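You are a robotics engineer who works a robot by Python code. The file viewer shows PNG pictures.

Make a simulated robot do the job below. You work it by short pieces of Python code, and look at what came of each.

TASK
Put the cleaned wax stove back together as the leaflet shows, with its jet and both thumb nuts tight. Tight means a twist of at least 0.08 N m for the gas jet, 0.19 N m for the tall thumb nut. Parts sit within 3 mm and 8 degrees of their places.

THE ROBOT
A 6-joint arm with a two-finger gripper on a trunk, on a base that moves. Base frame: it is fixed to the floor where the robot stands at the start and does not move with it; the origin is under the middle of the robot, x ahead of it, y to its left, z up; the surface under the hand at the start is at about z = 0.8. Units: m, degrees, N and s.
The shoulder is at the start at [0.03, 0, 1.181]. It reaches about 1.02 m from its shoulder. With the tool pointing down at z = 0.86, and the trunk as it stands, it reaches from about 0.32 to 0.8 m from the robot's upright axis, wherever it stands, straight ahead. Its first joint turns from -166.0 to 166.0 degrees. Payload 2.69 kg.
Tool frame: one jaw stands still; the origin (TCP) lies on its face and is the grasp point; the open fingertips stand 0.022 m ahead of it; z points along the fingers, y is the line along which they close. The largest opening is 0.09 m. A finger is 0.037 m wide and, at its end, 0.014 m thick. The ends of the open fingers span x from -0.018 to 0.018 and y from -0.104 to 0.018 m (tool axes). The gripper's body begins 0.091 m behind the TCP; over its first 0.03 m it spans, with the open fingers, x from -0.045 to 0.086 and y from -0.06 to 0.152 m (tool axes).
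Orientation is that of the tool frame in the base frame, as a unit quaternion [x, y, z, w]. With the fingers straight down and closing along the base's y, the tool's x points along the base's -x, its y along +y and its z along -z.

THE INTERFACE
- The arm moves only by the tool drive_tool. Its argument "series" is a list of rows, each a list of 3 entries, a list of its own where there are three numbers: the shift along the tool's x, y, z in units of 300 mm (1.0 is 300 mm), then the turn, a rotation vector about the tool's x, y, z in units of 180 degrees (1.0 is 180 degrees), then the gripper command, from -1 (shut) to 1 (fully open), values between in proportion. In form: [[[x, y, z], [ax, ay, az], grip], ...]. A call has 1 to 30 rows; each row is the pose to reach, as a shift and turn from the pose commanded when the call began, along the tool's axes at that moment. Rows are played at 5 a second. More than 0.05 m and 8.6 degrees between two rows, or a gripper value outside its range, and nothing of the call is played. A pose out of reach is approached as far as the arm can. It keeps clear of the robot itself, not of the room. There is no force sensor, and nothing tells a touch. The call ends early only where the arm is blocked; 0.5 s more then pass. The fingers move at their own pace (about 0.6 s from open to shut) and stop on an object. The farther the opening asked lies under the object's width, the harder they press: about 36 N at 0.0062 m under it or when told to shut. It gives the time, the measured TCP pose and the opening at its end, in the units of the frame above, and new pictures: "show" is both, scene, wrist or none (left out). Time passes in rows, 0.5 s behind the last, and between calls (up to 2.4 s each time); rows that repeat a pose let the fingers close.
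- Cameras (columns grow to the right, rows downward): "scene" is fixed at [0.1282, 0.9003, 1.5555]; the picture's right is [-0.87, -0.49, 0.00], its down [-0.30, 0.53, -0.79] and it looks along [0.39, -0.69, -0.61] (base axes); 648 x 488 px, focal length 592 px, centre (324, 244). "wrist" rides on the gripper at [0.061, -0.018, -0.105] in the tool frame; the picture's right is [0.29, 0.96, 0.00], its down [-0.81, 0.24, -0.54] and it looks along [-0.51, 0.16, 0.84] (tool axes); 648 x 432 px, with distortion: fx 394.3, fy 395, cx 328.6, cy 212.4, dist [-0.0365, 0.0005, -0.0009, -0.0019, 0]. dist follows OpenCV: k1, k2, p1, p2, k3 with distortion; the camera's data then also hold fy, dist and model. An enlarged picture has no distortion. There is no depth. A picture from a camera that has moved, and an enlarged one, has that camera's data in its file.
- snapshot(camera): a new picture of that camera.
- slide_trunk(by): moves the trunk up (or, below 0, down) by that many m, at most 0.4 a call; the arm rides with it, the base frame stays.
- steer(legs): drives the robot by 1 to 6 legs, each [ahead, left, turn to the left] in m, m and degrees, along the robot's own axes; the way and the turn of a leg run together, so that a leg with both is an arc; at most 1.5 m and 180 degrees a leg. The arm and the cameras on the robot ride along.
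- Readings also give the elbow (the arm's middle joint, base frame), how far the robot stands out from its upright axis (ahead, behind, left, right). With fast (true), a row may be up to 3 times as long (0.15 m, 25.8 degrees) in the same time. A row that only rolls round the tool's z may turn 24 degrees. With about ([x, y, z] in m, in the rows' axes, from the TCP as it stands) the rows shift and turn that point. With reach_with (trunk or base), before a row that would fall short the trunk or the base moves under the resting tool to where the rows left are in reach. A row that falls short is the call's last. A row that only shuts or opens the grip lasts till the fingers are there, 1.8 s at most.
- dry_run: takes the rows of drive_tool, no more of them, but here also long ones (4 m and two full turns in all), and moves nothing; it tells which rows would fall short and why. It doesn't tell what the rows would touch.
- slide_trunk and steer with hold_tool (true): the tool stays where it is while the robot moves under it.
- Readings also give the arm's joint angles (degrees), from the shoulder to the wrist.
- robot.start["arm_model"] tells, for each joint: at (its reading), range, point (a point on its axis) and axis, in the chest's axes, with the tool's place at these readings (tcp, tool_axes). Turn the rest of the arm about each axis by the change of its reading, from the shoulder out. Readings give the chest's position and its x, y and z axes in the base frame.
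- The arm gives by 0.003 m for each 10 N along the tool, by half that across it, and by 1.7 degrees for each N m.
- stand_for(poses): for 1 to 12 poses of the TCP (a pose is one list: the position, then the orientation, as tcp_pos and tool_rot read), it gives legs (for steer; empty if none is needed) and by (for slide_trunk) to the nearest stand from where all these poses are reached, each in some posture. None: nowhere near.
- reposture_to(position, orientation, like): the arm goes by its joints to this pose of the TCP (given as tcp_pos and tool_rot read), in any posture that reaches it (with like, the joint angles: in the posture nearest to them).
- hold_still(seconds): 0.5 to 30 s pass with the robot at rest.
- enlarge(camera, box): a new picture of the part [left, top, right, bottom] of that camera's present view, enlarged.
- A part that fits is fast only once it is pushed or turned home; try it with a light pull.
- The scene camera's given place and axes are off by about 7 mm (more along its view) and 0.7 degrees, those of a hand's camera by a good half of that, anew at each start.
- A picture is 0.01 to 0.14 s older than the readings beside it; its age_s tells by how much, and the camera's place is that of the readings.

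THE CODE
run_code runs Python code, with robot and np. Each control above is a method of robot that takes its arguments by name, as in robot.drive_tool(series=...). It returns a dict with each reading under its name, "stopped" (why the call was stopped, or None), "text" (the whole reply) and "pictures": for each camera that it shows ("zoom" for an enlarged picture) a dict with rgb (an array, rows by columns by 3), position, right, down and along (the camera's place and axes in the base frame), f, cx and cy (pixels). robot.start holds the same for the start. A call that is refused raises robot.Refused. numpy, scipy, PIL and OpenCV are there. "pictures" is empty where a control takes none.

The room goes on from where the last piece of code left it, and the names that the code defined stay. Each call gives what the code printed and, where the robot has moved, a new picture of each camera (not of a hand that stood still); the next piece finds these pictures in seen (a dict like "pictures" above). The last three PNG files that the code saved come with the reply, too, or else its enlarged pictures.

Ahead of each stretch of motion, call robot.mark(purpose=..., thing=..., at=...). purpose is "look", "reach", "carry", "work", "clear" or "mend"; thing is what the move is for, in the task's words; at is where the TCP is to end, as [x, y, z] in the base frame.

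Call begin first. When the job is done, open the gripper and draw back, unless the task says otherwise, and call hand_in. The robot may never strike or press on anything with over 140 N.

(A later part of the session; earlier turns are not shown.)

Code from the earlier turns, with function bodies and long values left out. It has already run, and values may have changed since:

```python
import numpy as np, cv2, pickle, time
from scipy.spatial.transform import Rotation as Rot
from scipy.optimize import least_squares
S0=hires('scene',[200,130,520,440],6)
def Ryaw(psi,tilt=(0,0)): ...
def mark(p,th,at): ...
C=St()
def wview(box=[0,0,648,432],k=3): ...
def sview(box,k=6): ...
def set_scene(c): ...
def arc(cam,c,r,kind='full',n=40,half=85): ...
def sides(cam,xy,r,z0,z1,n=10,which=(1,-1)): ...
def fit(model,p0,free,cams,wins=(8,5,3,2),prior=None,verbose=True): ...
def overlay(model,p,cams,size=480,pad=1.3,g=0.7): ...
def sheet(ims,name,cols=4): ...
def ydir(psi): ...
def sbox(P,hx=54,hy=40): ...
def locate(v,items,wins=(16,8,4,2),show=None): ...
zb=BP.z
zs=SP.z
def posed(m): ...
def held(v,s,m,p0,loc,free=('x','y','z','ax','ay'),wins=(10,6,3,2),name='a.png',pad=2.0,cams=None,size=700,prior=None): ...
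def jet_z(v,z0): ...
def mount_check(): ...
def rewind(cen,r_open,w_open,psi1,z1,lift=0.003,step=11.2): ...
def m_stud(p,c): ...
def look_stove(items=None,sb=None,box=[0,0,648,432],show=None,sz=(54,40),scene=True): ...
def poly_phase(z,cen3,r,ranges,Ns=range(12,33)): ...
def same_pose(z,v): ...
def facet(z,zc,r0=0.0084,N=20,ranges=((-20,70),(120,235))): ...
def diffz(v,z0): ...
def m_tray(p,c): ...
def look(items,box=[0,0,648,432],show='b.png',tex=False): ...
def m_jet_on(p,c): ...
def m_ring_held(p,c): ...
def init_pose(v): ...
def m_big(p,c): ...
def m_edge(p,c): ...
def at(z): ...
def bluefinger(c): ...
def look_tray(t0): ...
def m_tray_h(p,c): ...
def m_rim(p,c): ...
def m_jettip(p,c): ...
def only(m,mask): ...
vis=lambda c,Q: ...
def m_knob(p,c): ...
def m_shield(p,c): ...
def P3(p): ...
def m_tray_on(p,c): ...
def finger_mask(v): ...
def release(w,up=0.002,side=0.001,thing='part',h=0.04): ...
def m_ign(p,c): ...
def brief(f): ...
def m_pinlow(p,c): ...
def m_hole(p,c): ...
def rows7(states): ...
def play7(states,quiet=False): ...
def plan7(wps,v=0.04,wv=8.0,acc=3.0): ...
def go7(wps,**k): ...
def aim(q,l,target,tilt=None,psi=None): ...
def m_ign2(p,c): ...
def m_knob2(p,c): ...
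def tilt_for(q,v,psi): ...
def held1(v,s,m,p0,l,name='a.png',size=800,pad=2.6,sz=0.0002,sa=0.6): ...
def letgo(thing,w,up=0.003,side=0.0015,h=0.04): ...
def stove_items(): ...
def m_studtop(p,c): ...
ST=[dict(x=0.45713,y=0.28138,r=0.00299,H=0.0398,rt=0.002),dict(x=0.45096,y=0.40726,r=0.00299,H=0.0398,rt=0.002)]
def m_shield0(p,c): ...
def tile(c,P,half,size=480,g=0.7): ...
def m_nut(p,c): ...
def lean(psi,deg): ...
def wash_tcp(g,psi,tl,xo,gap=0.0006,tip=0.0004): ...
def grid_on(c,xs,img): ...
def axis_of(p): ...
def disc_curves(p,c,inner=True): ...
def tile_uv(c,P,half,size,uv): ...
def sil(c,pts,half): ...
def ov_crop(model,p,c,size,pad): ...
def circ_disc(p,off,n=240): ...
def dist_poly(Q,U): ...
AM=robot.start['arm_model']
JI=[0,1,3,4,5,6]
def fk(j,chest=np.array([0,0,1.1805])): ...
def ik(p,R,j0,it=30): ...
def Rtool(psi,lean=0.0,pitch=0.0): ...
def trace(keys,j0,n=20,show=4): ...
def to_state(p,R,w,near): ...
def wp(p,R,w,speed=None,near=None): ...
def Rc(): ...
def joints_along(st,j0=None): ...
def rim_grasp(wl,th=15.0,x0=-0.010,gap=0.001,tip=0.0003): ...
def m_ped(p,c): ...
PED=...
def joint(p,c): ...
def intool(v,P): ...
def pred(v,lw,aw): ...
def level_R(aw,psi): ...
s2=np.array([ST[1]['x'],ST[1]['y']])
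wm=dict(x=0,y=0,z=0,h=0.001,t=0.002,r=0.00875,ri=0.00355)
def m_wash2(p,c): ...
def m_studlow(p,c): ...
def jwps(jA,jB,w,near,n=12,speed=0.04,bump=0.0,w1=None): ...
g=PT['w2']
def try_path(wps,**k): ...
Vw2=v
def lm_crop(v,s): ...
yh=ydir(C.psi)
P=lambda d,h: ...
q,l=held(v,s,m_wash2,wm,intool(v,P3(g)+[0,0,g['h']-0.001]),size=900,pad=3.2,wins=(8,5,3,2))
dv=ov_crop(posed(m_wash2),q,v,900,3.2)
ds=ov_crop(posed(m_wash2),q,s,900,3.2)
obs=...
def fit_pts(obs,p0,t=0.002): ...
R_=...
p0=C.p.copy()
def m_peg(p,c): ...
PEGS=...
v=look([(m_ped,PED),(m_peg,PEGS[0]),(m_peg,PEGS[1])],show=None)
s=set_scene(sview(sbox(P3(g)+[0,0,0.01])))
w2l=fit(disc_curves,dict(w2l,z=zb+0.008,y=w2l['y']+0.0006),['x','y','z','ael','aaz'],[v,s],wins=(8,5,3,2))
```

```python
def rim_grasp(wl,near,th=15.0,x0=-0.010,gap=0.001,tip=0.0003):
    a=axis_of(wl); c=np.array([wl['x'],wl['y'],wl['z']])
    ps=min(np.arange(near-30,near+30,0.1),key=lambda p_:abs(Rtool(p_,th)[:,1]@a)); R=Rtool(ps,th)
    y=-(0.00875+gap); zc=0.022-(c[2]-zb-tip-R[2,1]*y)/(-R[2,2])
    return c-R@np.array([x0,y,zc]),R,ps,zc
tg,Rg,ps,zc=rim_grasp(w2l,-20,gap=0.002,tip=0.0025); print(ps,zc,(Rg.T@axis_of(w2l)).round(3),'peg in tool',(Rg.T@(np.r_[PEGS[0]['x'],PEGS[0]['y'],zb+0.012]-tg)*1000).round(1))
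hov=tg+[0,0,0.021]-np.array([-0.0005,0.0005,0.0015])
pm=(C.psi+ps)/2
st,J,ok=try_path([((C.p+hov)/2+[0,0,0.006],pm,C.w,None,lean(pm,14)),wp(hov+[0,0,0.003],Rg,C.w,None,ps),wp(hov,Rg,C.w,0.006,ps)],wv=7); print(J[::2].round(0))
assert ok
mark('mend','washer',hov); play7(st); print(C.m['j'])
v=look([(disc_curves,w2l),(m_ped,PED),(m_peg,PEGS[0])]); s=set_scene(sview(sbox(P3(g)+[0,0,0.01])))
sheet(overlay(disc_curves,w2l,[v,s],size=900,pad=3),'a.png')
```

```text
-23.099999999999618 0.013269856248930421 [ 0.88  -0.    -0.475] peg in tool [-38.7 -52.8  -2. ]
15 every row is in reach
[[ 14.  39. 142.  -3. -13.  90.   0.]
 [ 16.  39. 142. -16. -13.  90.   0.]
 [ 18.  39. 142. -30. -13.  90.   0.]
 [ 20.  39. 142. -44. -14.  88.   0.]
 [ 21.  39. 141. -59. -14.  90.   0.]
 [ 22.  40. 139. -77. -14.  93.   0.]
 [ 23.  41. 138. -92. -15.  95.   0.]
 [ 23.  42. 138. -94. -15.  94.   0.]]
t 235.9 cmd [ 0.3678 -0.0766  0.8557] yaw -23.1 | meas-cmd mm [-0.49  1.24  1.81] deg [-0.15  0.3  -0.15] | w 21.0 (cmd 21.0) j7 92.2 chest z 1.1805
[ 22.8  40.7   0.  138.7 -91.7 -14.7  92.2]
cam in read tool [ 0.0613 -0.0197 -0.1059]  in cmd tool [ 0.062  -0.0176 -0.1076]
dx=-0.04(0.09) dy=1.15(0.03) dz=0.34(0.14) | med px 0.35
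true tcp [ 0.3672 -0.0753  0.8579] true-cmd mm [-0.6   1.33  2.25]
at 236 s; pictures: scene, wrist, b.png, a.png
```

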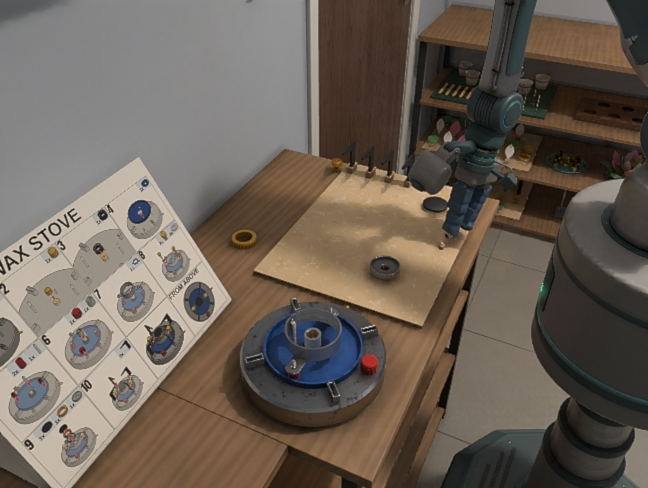

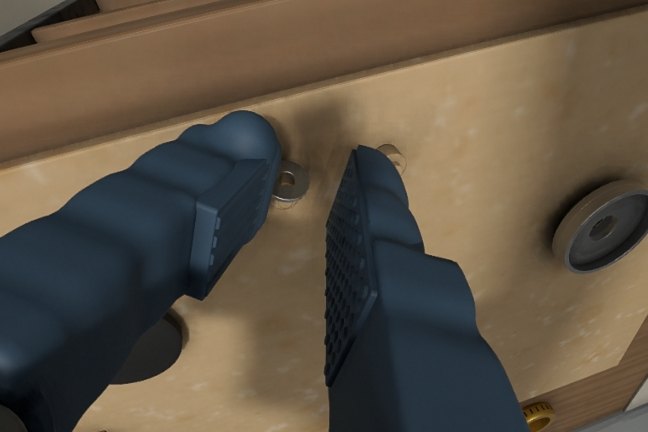

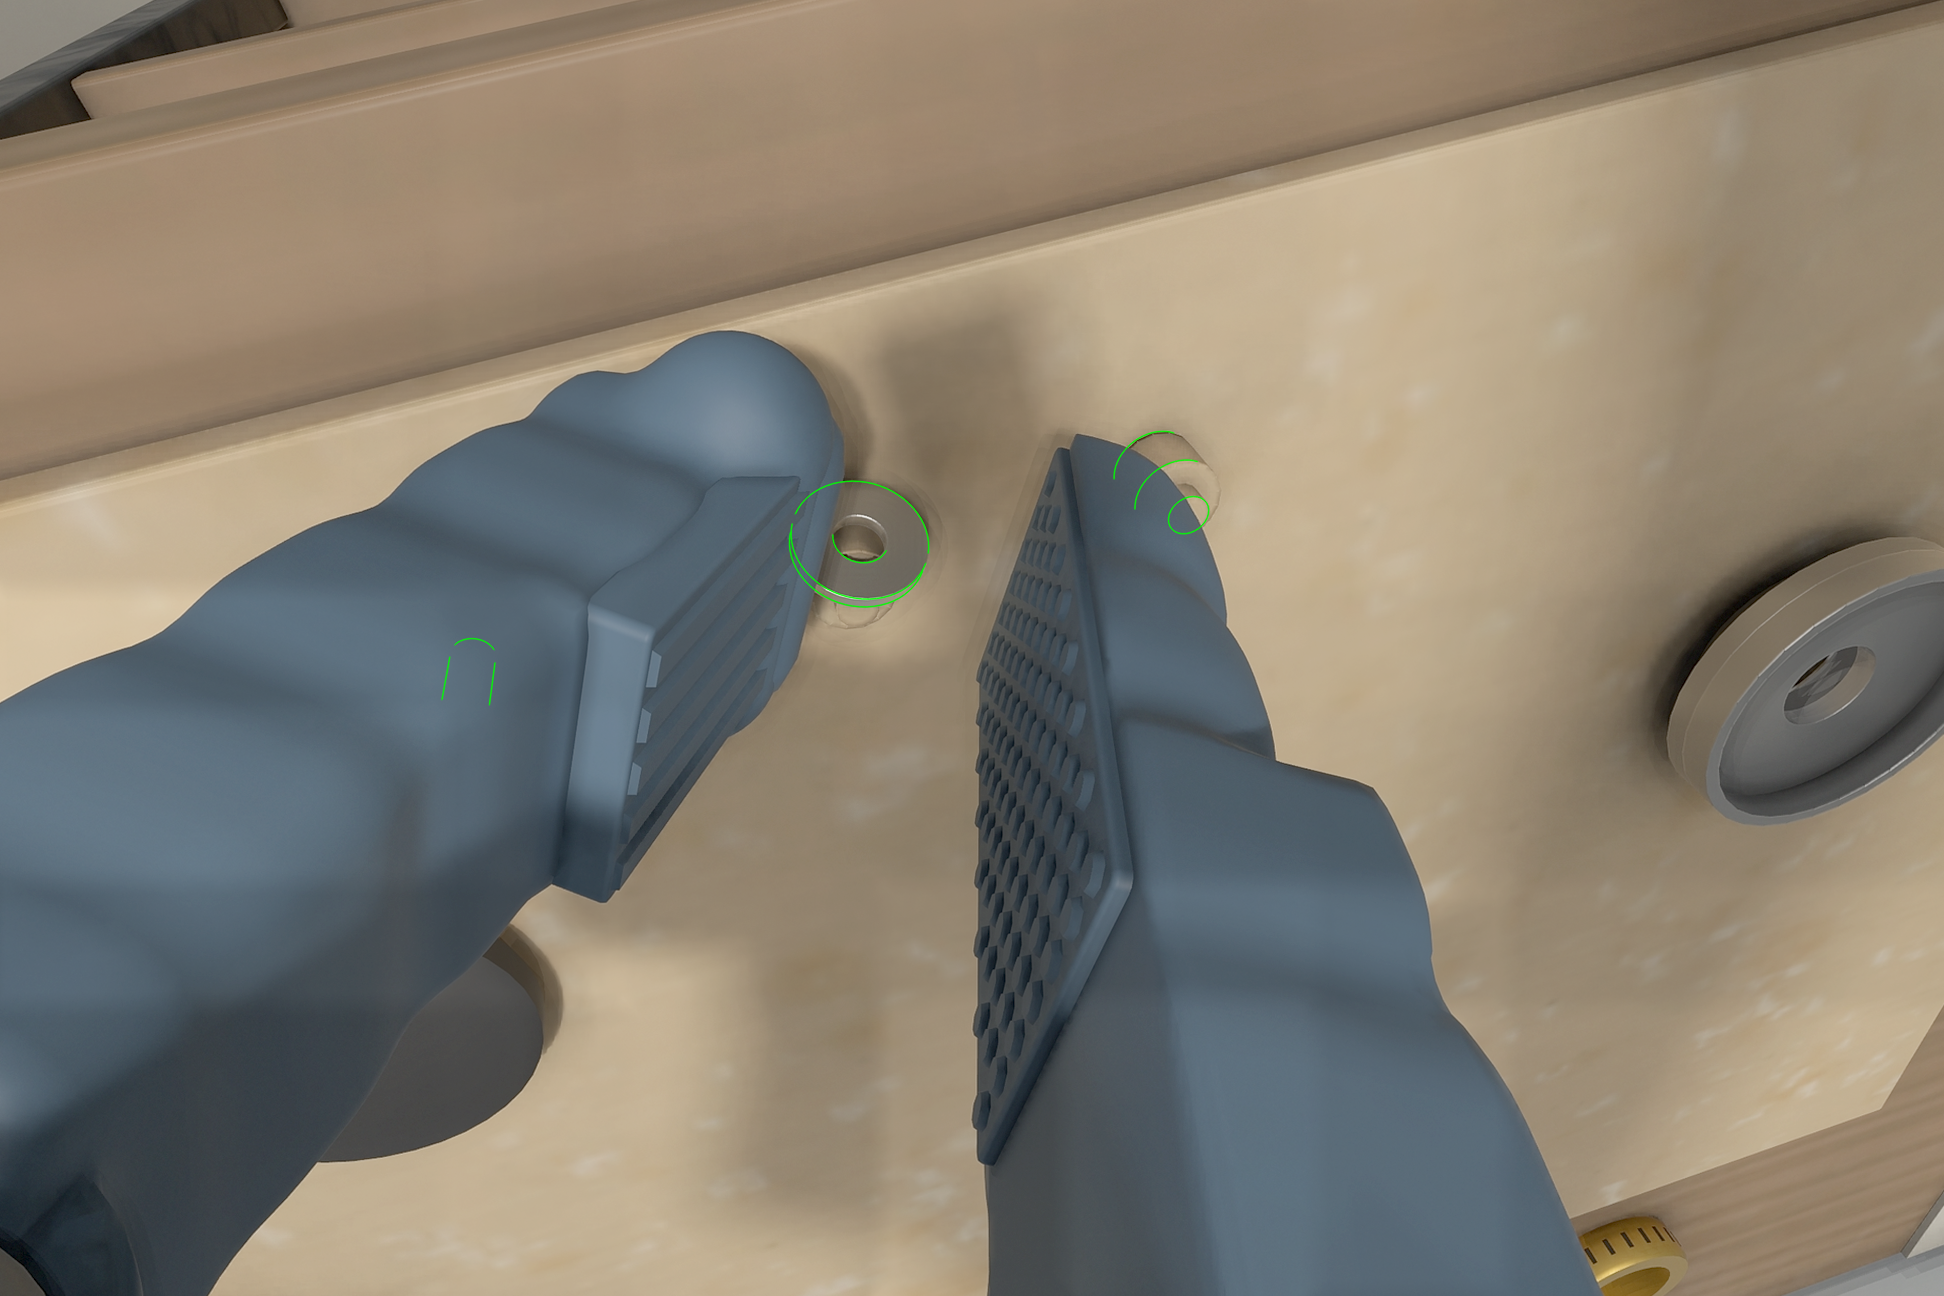

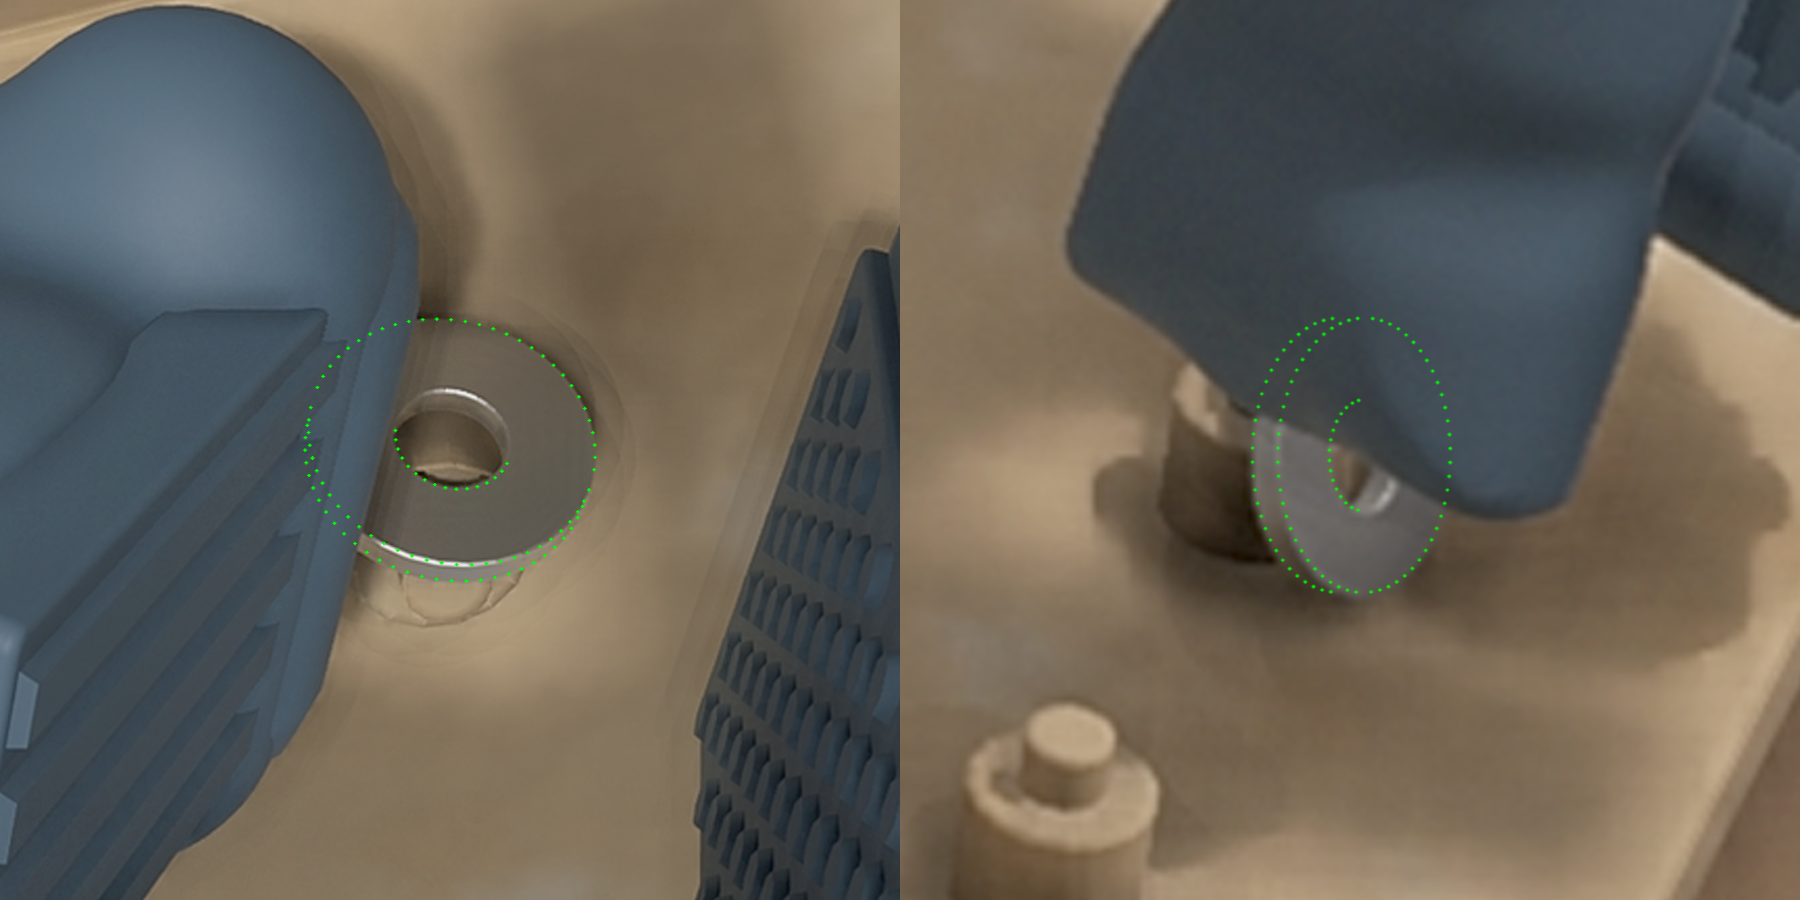

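```python
tg,Rg,ps,zc=rim_grasp(w2l,-20,gap=0.0021,tip=0.0025)
tg=tg-C.err; print(tg,ps,zc)
mark('mend','washer',tg)
go7([wp(tg+[0,0,.006],Rg,C.w,.008,ps),wp(tg,Rg,C.w,.003,ps)],acc=2)
v=look([(disc_curves,w2l),(m_ped,PED)])
print('err',C.err*1000,'intool',intool(v,P3(w2l))*1000, v.T[1].T@axis_of(w2l))
tipP=v.T[0]+v.T[1]@np.array([0,0,0.022]); print('tip above board',(tipP[2]-zb)*1000)
sheet([tile(v,P3(w2l),260,900),overlay(disc_curves,w2l,[v],size=900,pad=2.5)[0]],'a.png')
```

```text
[ 0.3679 -0.0774  0.8339] -23.099999999999618 0.01324306132968731
t 237.2 cmd [ 0.3679 -0.0774  0.8339] yaw -23.1 | meas-cmd mm [-0.32  0.17  1.76] deg [-0.15  0.3  -0.15] | w 21.0 (cmd 21.0) j7 81.7 chest z 1.1805
cam in read tool [ 0.0611 -0.0188 -0.1051]  in cmd tool [ 0.0612 -0.0176 -0.1071]
dx=0.41(0.06) dy=1.21(0.02) dz=-0.94(0.07) | med px 0.49
true tcp [ 0.3681 -0.0763  0.8348] true-cmd mm [0.2  1.05 0.82]
err [0.1984 1.0534 0.8152] intool [ -9.1535 -10.4562  11.9104] [ 0.879  -0.0042 -0.4769]
tip above board 1.0354257063679428
at 237 s; pictures: scene, wrist, b.png, a.png
```

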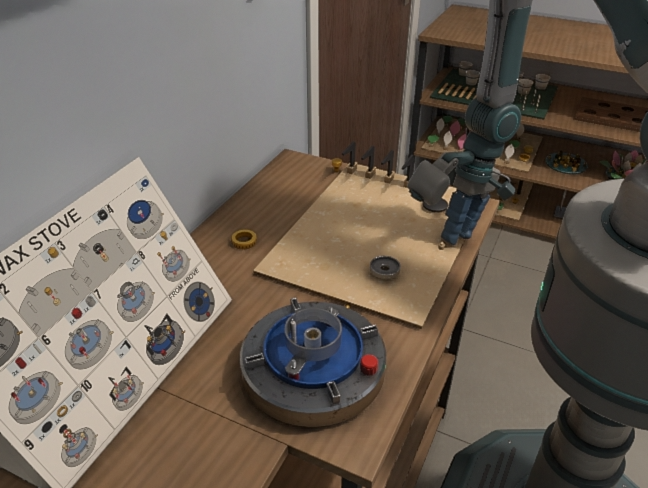

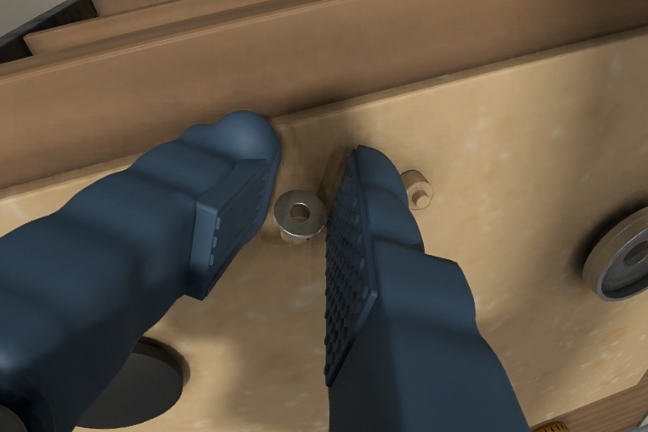

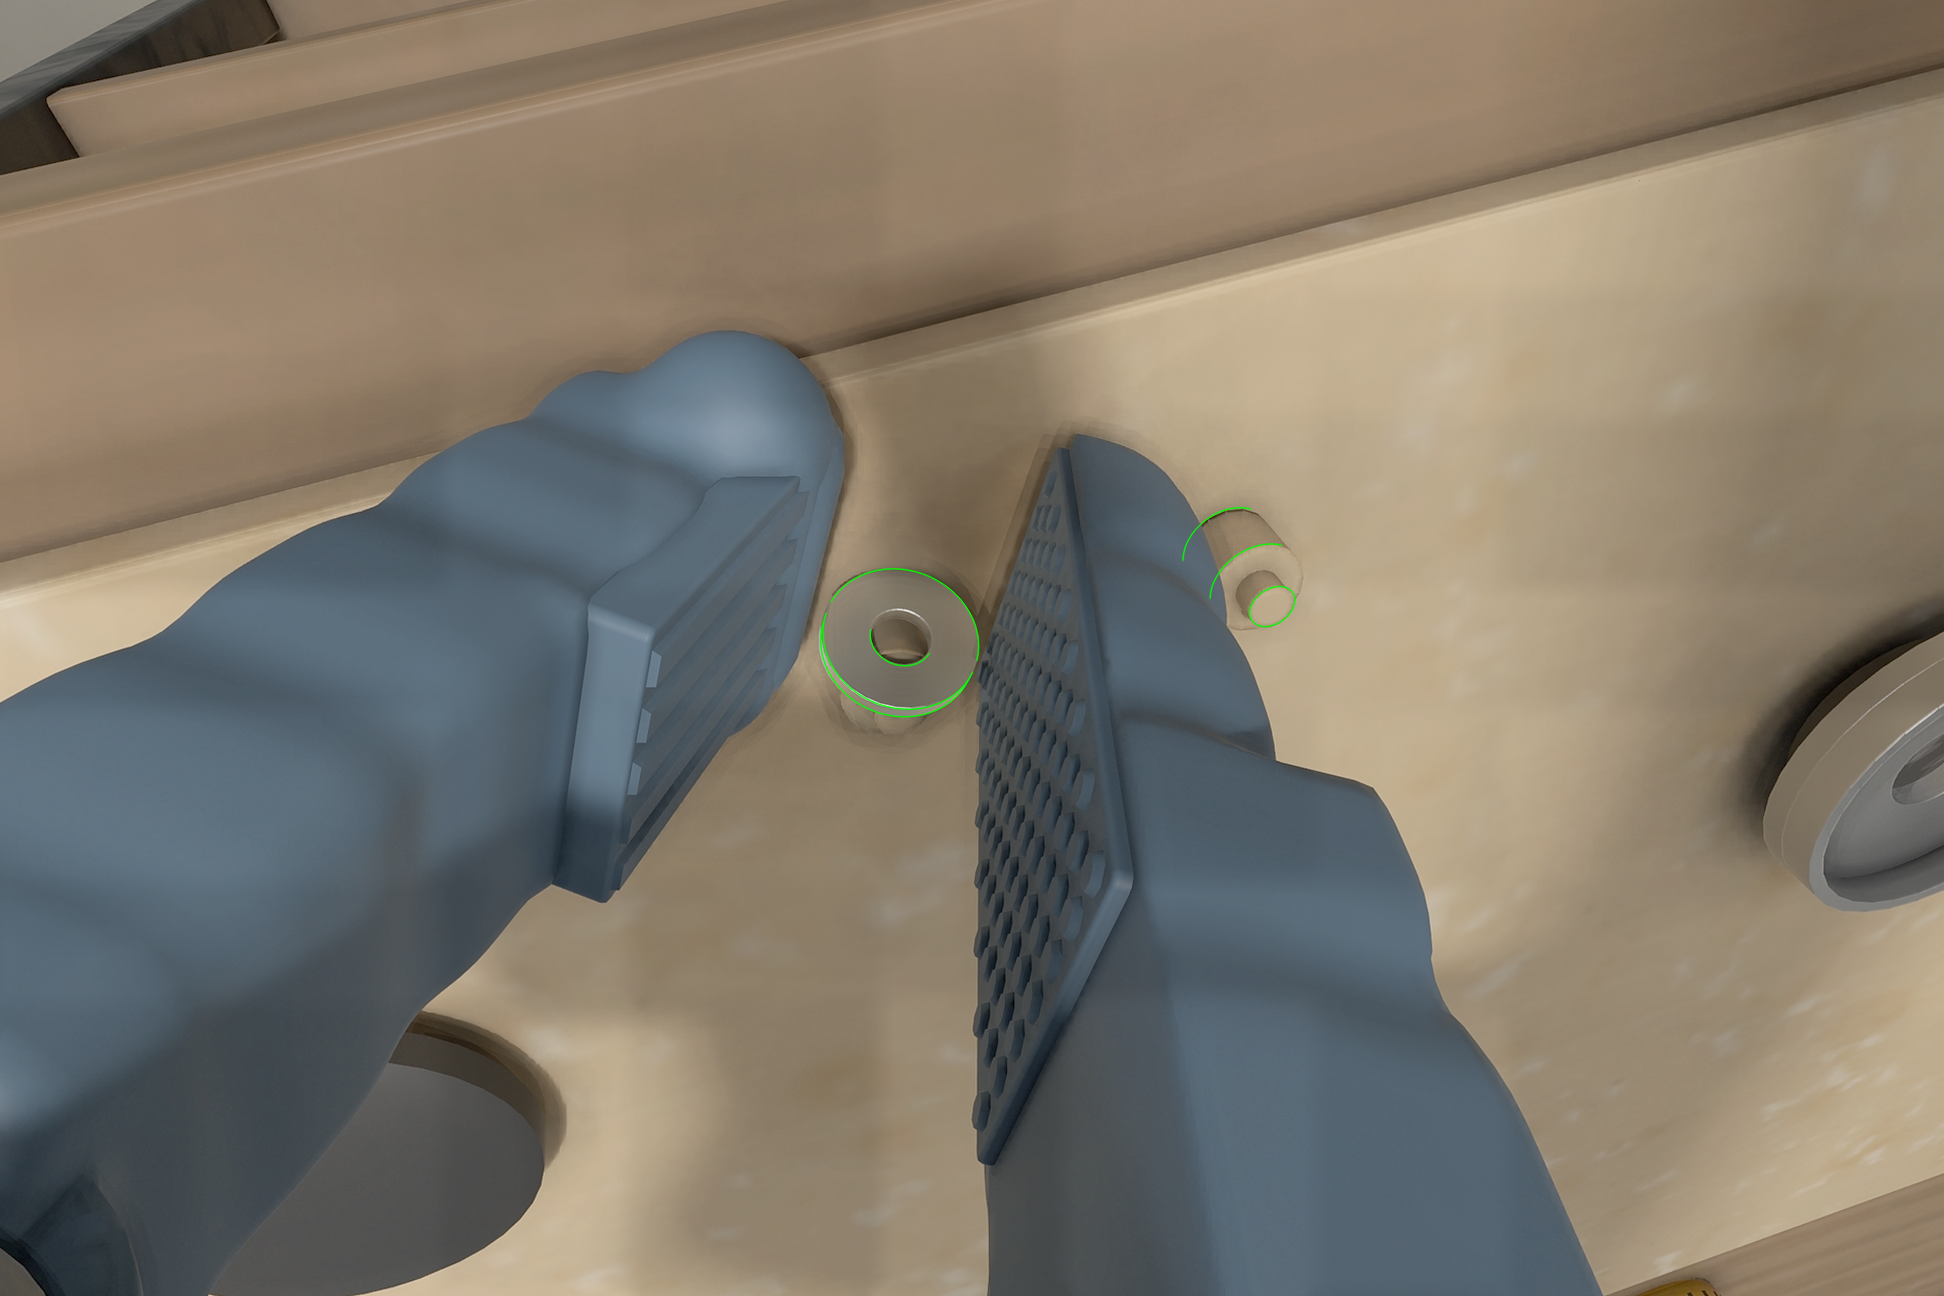

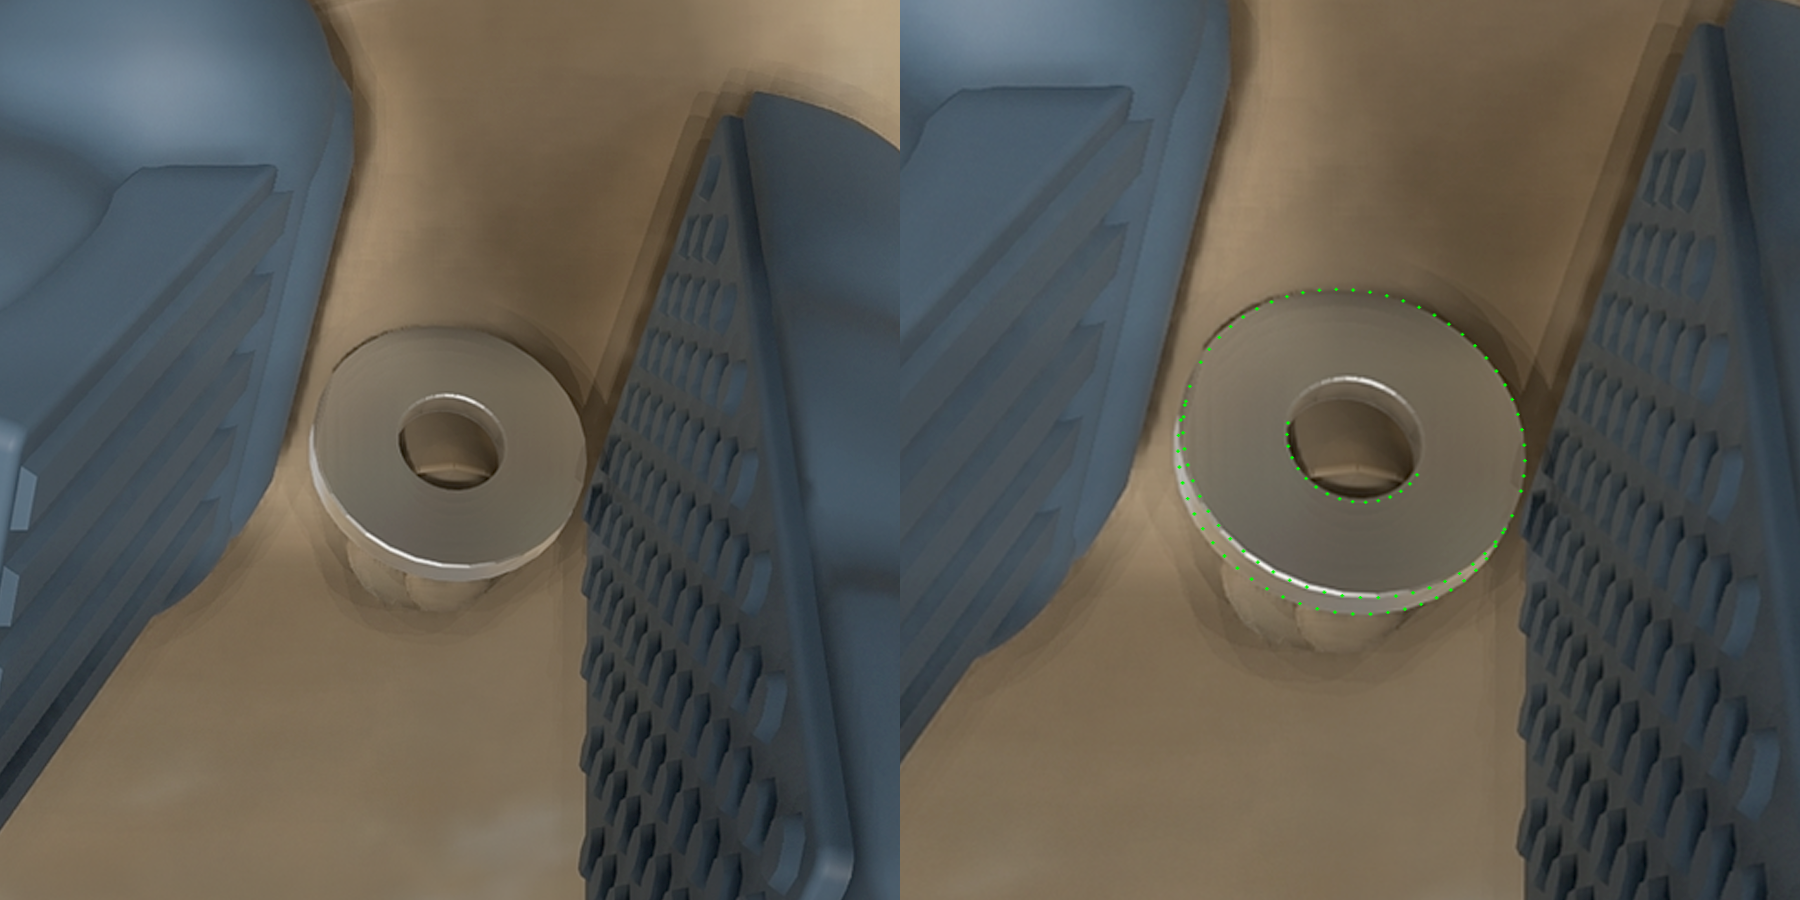

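```python
yd=ydir(C.psi); Rt=v.T[1]
d=np.array([0,0,-0.0010])
# horizontal shift along -ydir so that the gap ends at 0.5 mm
l0=intool(v,P3(w2l))
def gap(s): return -(l0-Rt.T@(d-yd*s))[1]-0.00875
s=(gap(0)-0.0005)/(gap(0)-gap(0.001))*0.001; print(s,gap(s),(l0-Rt.T@(d-yd*s))*1000)
tg=C.p+d-yd*s
mark('mend','washer',tg)
b=np.r_[C.p,C.psi,C.w,C.tilt]
def S_(p,w): return np.r_[p,C.psi,w,C.tilt]
play7([S_((C.p+tg)/2,0.021),S_(tg,0.021),S_(tg,0.0178),S_(tg,0.0178),S_(tg,0.0145),S_(tg,0.0145)])
v=wview(); init_pose(v); v.occ=finger_mask(v)
locate(v,[(m_ped,PED)],show=None); 
q=fit(disc_curves,w2l,['x','y','z','ael','aaz'],[v],wins=(14,8,4,2),prior={'z':(w2l['z'],0.0008)})
print(intool(v,P3(q))*1000,v.T[1].T@axis_of(q))
sheet([tile(v,P3(w2l),260,900),overlay(disc_curves,q,[v],size=900,pad=2.5)[0]],'a.png')
```

```text
0.000984254906773648 0.0005000000000000004 [-9.1526 -9.25   11.1935]
t 239.2 cmd [ 0.3675 -0.0783  0.8329] yaw -23.1 | meas-cmd mm [-0.34 -0.32  1.76] deg [ 0.16  0.12 -0.15] | w 15.1 (cmd 14.5) j7 81.3 chest z 1.1805
cam in read tool [ 0.0628 -0.0183 -0.1052]  in cmd tool [ 0.0628 -0.0182 -0.1071]
dx=-0.27(0.19) dy=0.93(0.12) dz=-0.51(0.23) | med px 0.44
true tcp [ 0.3665 -0.0775  0.8342] true-cmd mm [-1.05  0.82  1.25]
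x=373.26(0.18) y=-86.52(0.04) z=820.95(0.22) ael=25.69(0.39) aaz=168.18(0.50) | med px 0.35
[-9.7847 -8.8957 11.3278] [ 0.8833 -0.0596 -0.4651]
at 239 s; pictures: scene, wrist, a.png
```

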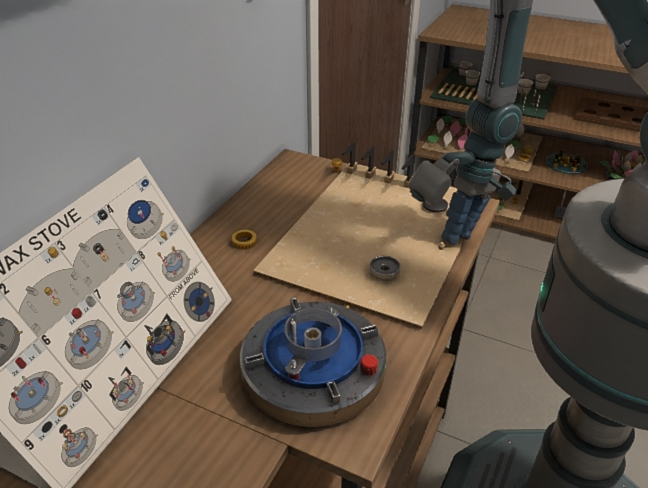

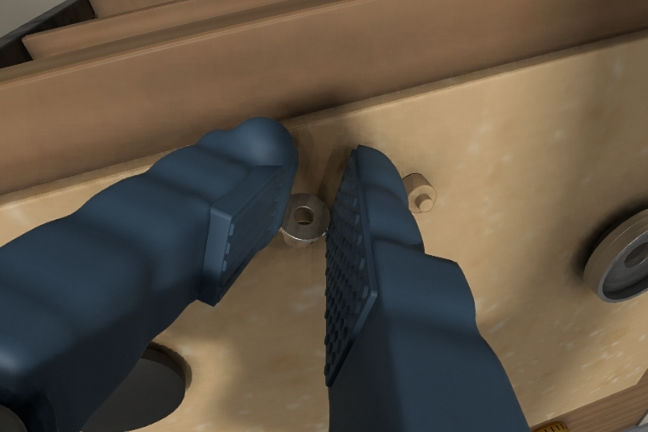

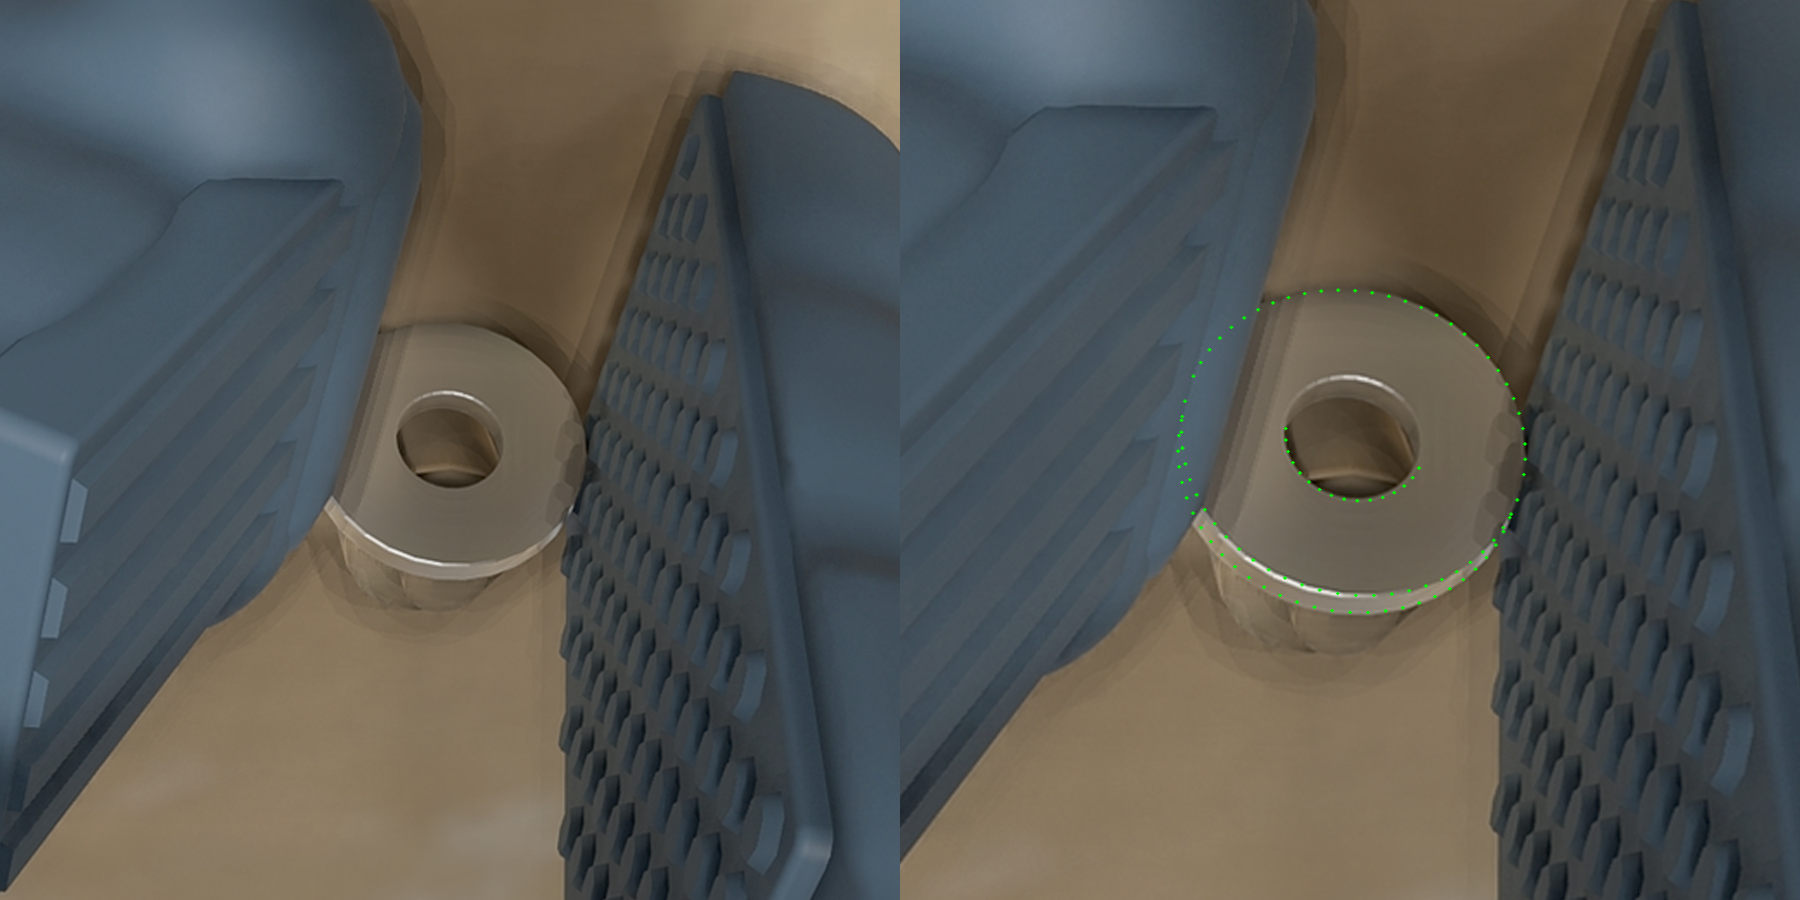

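```python
lw=intool(v,P3(q)); aw=v.T[1].T@axis_of(q)
tg=C.p+(np.array([0,0,1.0])+0.25*axis_of(q))*0.005
mark('carry','washer',tg)
go7([(tg,C.psi,C.w,0.003)],acc=2)
v=wview(); init_pose(v); v.occ=finger_mask(v)
q0=pred(v,lw,aw)
q=fit(disc_curves,q0,['x','y','z','ael','aaz'],[v],wins=(8,4,2),prior={'z':(q0['z'],0.0005)})
print(intool(v,P3(q))*1000,v.T[1].T@axis_of(q))
sheet([tile(v,P3(q0),260,900),overlay(disc_curves,q,[v],size=900,pad=2.5)[0]],'a.png')
```

```text
t 240.4 cmd [ 0.3664 -0.078   0.8385] yaw -23.1 | meas-cmd mm [ 0.57 -0.25  2.52] deg [ 0.05  0.14 -0.16] | w 15.6 (cmd 14.5) j7 83.9 chest z 1.1805
cam in read tool [ 0.063  -0.0191 -0.1053]  in cmd tool [ 0.0623 -0.0182 -0.1078]
x=372.47(0.13) y=-87.43(0.03) z=827.64(0.15) ael=26.34(0.33) aaz=167.38(0.44) | med px 0.26
[-9.5406 -9.0307 11.0531] [ 0.8816 -0.0448 -0.4699]
at 240 s; pictures: scene, wrist, a.png
```

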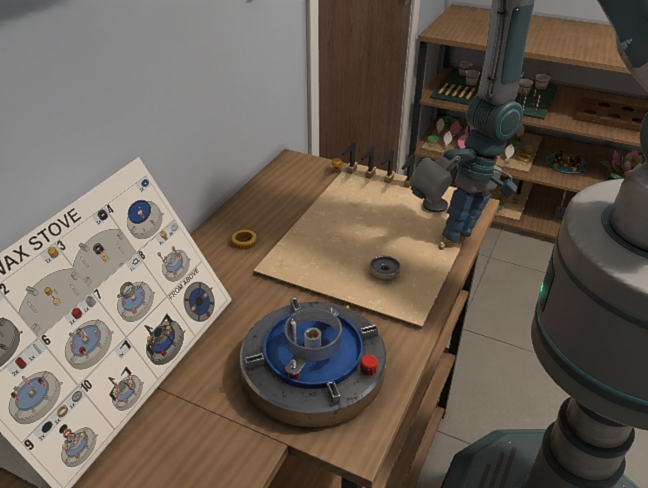

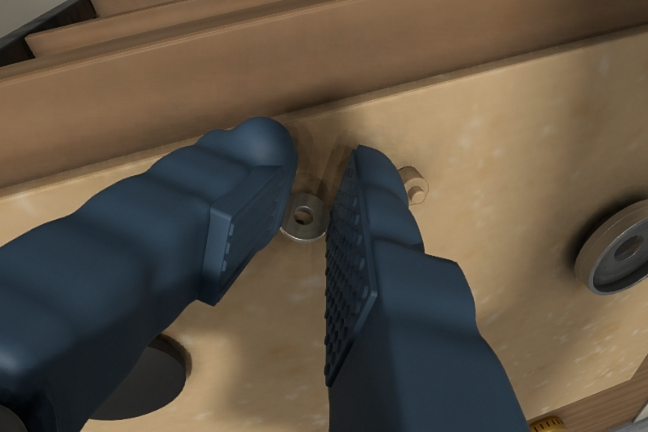

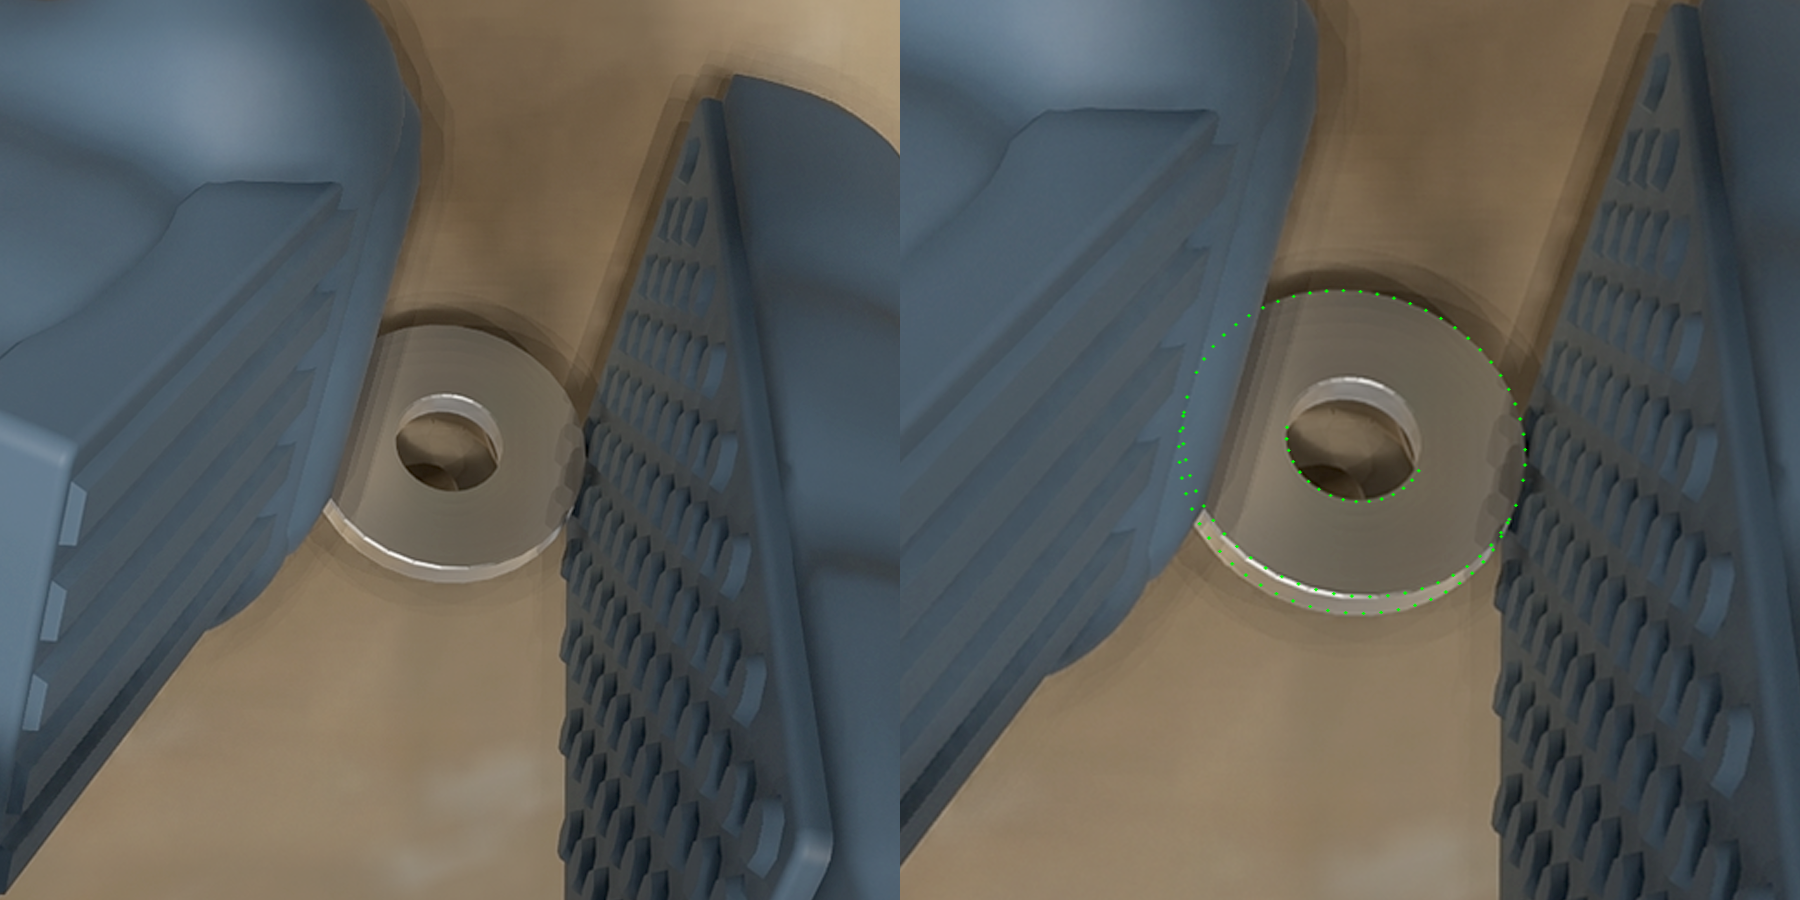

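```python
lw=(lw+intool(v,P3(q)))/2; aw=(aw+v.T[1].T@axis_of(q)); aw/=np.linalg.norm(aw); print(lw*1000,aw)
for L in C.log[-26:]:
    R=Ryaw(L[1],L[3]); print('%.0f'%L[4]['t'],L[0],'%.1f'%L[1],'%.1f'%(L[2]*1000),L[3].round(1),'z',R[:,2].round(2),np.round(L[4]['j'],0))
print(AM['range'])
```

```text
[-9.6626 -8.9632 11.1904] [ 0.8825 -0.0522 -0.4675]
189 [0.4152 0.3419 0.8902] -86.0 2.0 [-0.2 -1.3] z [ 0.02 -0.   -1.  ] [-42.  43.   0. 110.  -4.  26. 132.]
190 [0.4152 0.3422 0.8905] -86.5 2.0 [-0.2 -1.3] z [ 0.02 -0.   -1.  ] [-42.  43.   0. 110.  -2.  25. 131.]
191 [0.4167 0.3423 0.892 ] -86.5 13.0 [-0.2 -1.3] z [ 0.02 -0.   -1.  ] [-42.  43.   0. 110.  -2.  26. 131.]
196 [ 0.3888 -0.0396  0.855 ] -87.2 23.0 [ 0.3 -7. ] z [ 0.12  0.01 -0.99] [  7.  40.   0. 140. -12.  -7.  92.]
197 [ 0.3865 -0.0396  0.8335] -87.2 23.0 [ 0.3 -7. ] z [ 0.12  0.01 -0.99] [  7.  43.   0. 140.  -8. -10.  88.]
198 [ 0.386  -0.0396  0.833 ] -87.2 14.0 [ 0.3 -7. ] z [ 0.12  0.01 -0.99] [  7.  43.   0. 140.  -5. -10.  85.]
199 [ 0.386  -0.0396  0.844 ] -87.2 14.0 [ 0.3 -7. ] z [ 0.12  0.01 -0.99] [  7.  42.   0. 140.  -8.  -9.  88.]
200 [ 0.3845 -0.0402  0.8348] -87.2 21.0 [  0.7 -15. ] z [ 0.26  0.01 -0.97] [  8.  44.   0. 144.  -7. -24.  86.]
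202 [ 0.3842 -0.0402  0.8322] -87.2 13.0 [  0.7 -15. ] z [ 0.26  0.01 -0.97] [  8.  44.   0. 144.  -7. -24.  86.]
204 [ 0.3862 -0.0402  0.8662] -87.2 21.0 [  0.7 -15. ] z [ 0.26  0.01 -0.97] [  8.  38.   0. 146.  -9. -19.  88.]
208 [ 0.392  -0.0554  0.8567] -200.2 21.0 [-14.1   5.2] z [-0.09 -0.24 -0.97] [ -1.  42.   0. 132. 129. -18.  72.]
210 [ 0.3926 -0.0557  0.8348] -200.2 21.0 [-14.1   5.2] z [-0.09 -0.24 -0.97] [ -0.  45.   0. 131. 123. -17.  77.]
211 [ 0.3931 -0.0543  0.832 ] -200.2 14.5 [-14.1   5.2] z [-0.09 -0.24 -0.97] [ -1.  46.   0. 131. 122. -17.  78.]
212 [ 0.394  -0.0546  0.836 ] -200.2 14.5 [-14.1   5.2] z [-0.09 -0.24 -0.97] [ -1.  45.   0. 131. 124. -17.  76.]
219 [0.4651 0.2704 0.9087] -96.7 14.5 [66.  -8.4] z [ 0.12  0.91 -0.4 ] [ -8.  55.   0. 123. 104.  66.   2.]
220 [0.4643 0.2728 0.9003] -96.7 14.5 [66.  -8.4] z [ 0.12  0.91 -0.4 ] [ -8.  56.   0. 122. 105.  66.   1.]
221 [0.4646 0.2733 0.8953] -96.7 14.5 [66.  -8.4] z [ 0.12  0.91 -0.4 ] [ -8.  57.   0. 122. 105.  66.   0.]
223 [0.4651 0.2611 0.9173] -96.7 22.0 [66.  -8.4] z [ 0.12  0.91 -0.4 ] [ -6.  54.   0. 124. 102.  66.   2.]
228 [ 0.389  -0.0863  0.8547] -102.5 22.0 [ -2.7 -12. ] z [ 0.21 -0.05 -0.98] [ 14.  40.   0. 142.  -1. -15.  90.]
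229 [ 0.3885 -0.0875  0.8352] -102.5 22.0 [ -2.7 -12. ] z [ 0.21 -0.05 -0.98] [ 14.  44.   0. 141.  -1. -17.  90.]
230 [ 0.3873 -0.0872  0.8333] -102.5 15.3 [ -2.7 -12. ] z [ 0.21 -0.05 -0.98] [ 14.  44.   0. 141.  -1. -18.  90.]
232 [ 0.3873 -0.0872  0.8653] -102.5 21.0 [ -2.7 -12. ] z [ 0.21 -0.05 -0.98] [ 14.  38.   0. 143.  -2. -13.  91.]
236 [ 0.3678 -0.0766  0.8557] -23.1 21.0 [13.8 -5.9] z [ 0.1   0.24 -0.97] [ 23.  41.   0. 139. -92. -15.  92.]
237 [ 0.3679 -0.0774  0.8339] -23.1 21.0 [13.8 -5.9] z [ 0.1   0.24 -0.97] [ 23.  44.   0. 138. -82. -15.  82.]
239 [ 0.3675 -0.0783  0.8329] -23.1 14.5 [13.8 -5.9] z [ 0.1   0.24 -0.97] [ 23.  45.   0. 138. -82. -15.  81.]
240 [ 0.3664 -0.078   0.8385] -23.1 14.5 [13.8 -5.9] z [ 0.1   0.24 -0.97] [ 23.  44.   0. 138. -84. -15.  84.]
[[-164.0, 164.0], [-84.0, 118.0], [0.0, 0.0], [2.0, 147.0], [-164.0, 164.0], [-115.0, 115.0], [-172.0, 172.0]]
at 240 s; pictures: none, as the robot has not moved
```

```python
print(s2,ST)
jA=np.array(C.m['j'],float)
def lvl(psi,under):
    R=level_R(aw,psi); return Rot.from_rotvec(ydir(psi)*np.radians(under)).as_matrix()@R
for psi in (93,90,87):
  for under in (0,4,-4):
    R=lvl(psi,under); p=np.r_[s2[:2],zs+0.038]-R@lw
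    j,e=ik(p,R,[50,50,0,100,-100,100,0])
    print(psi,under,'z',R[:,2].round(2),'pitch %.1f'%np.degrees(np.arccos(-R[2,2])),j.round(0),round(e*1000,2))
```

```text
[0.451  0.4073] [{'x': 0.45713, 'y': 0.28138, 'r': 0.00299, 'H': 0.0398, 'rt': 0.002}, {'x': 0.45096, 'y': 0.40726, 'r': 0.00299, 'H': 0.0398, 'rt': 0.002}]
93 0 z [ 0.07 -0.88 -0.47] pitch 62.1 [-57.  83.   0.  42. -34. 108. -28.] 0.0
93 4 z [ 0.07 -0.91 -0.4 ] pitch 66.1 [-58.  87.   0.  36. -36. 113. -30.] 0.0
93 -4 z [ 0.07 -0.85 -0.53] pitch 58.1 [-57.  79.   0.  47. -32. 103. -27.] 0.0
90 0 z [ 0.02 -0.88 -0.47] pitch 62.1 [-57.  85.   0.  38. -33. 111. -28.] 0.0
90 4 z [ 0.02 -0.91 -0.4 ] pitch 66.1 [-57.  90.   0.  30. -35. 117. -30.] 0.0
90 -4 z [ 0.02 -0.85 -0.53] pitch 58.1 [-56.  81.   0.  44. -31. 105. -26.] 0.0
87 0 z [-0.02 -0.88 -0.47] pitch 62.1 [-56.  87.   0.  33. -31. 114. -27.] 0.0
87 4 z [-0.02 -0.91 -0.4 ] pitch 66.1 [-56.  93.   0.  23. -35. 121. -31.] 0.01
87 -4 z [-0.02 -0.85 -0.53] pitch 58.1 [-56.  83.   0.  41. -29. 108. -25.] 0.0
at 240 s; pictures: none, as the robot has not moved
```

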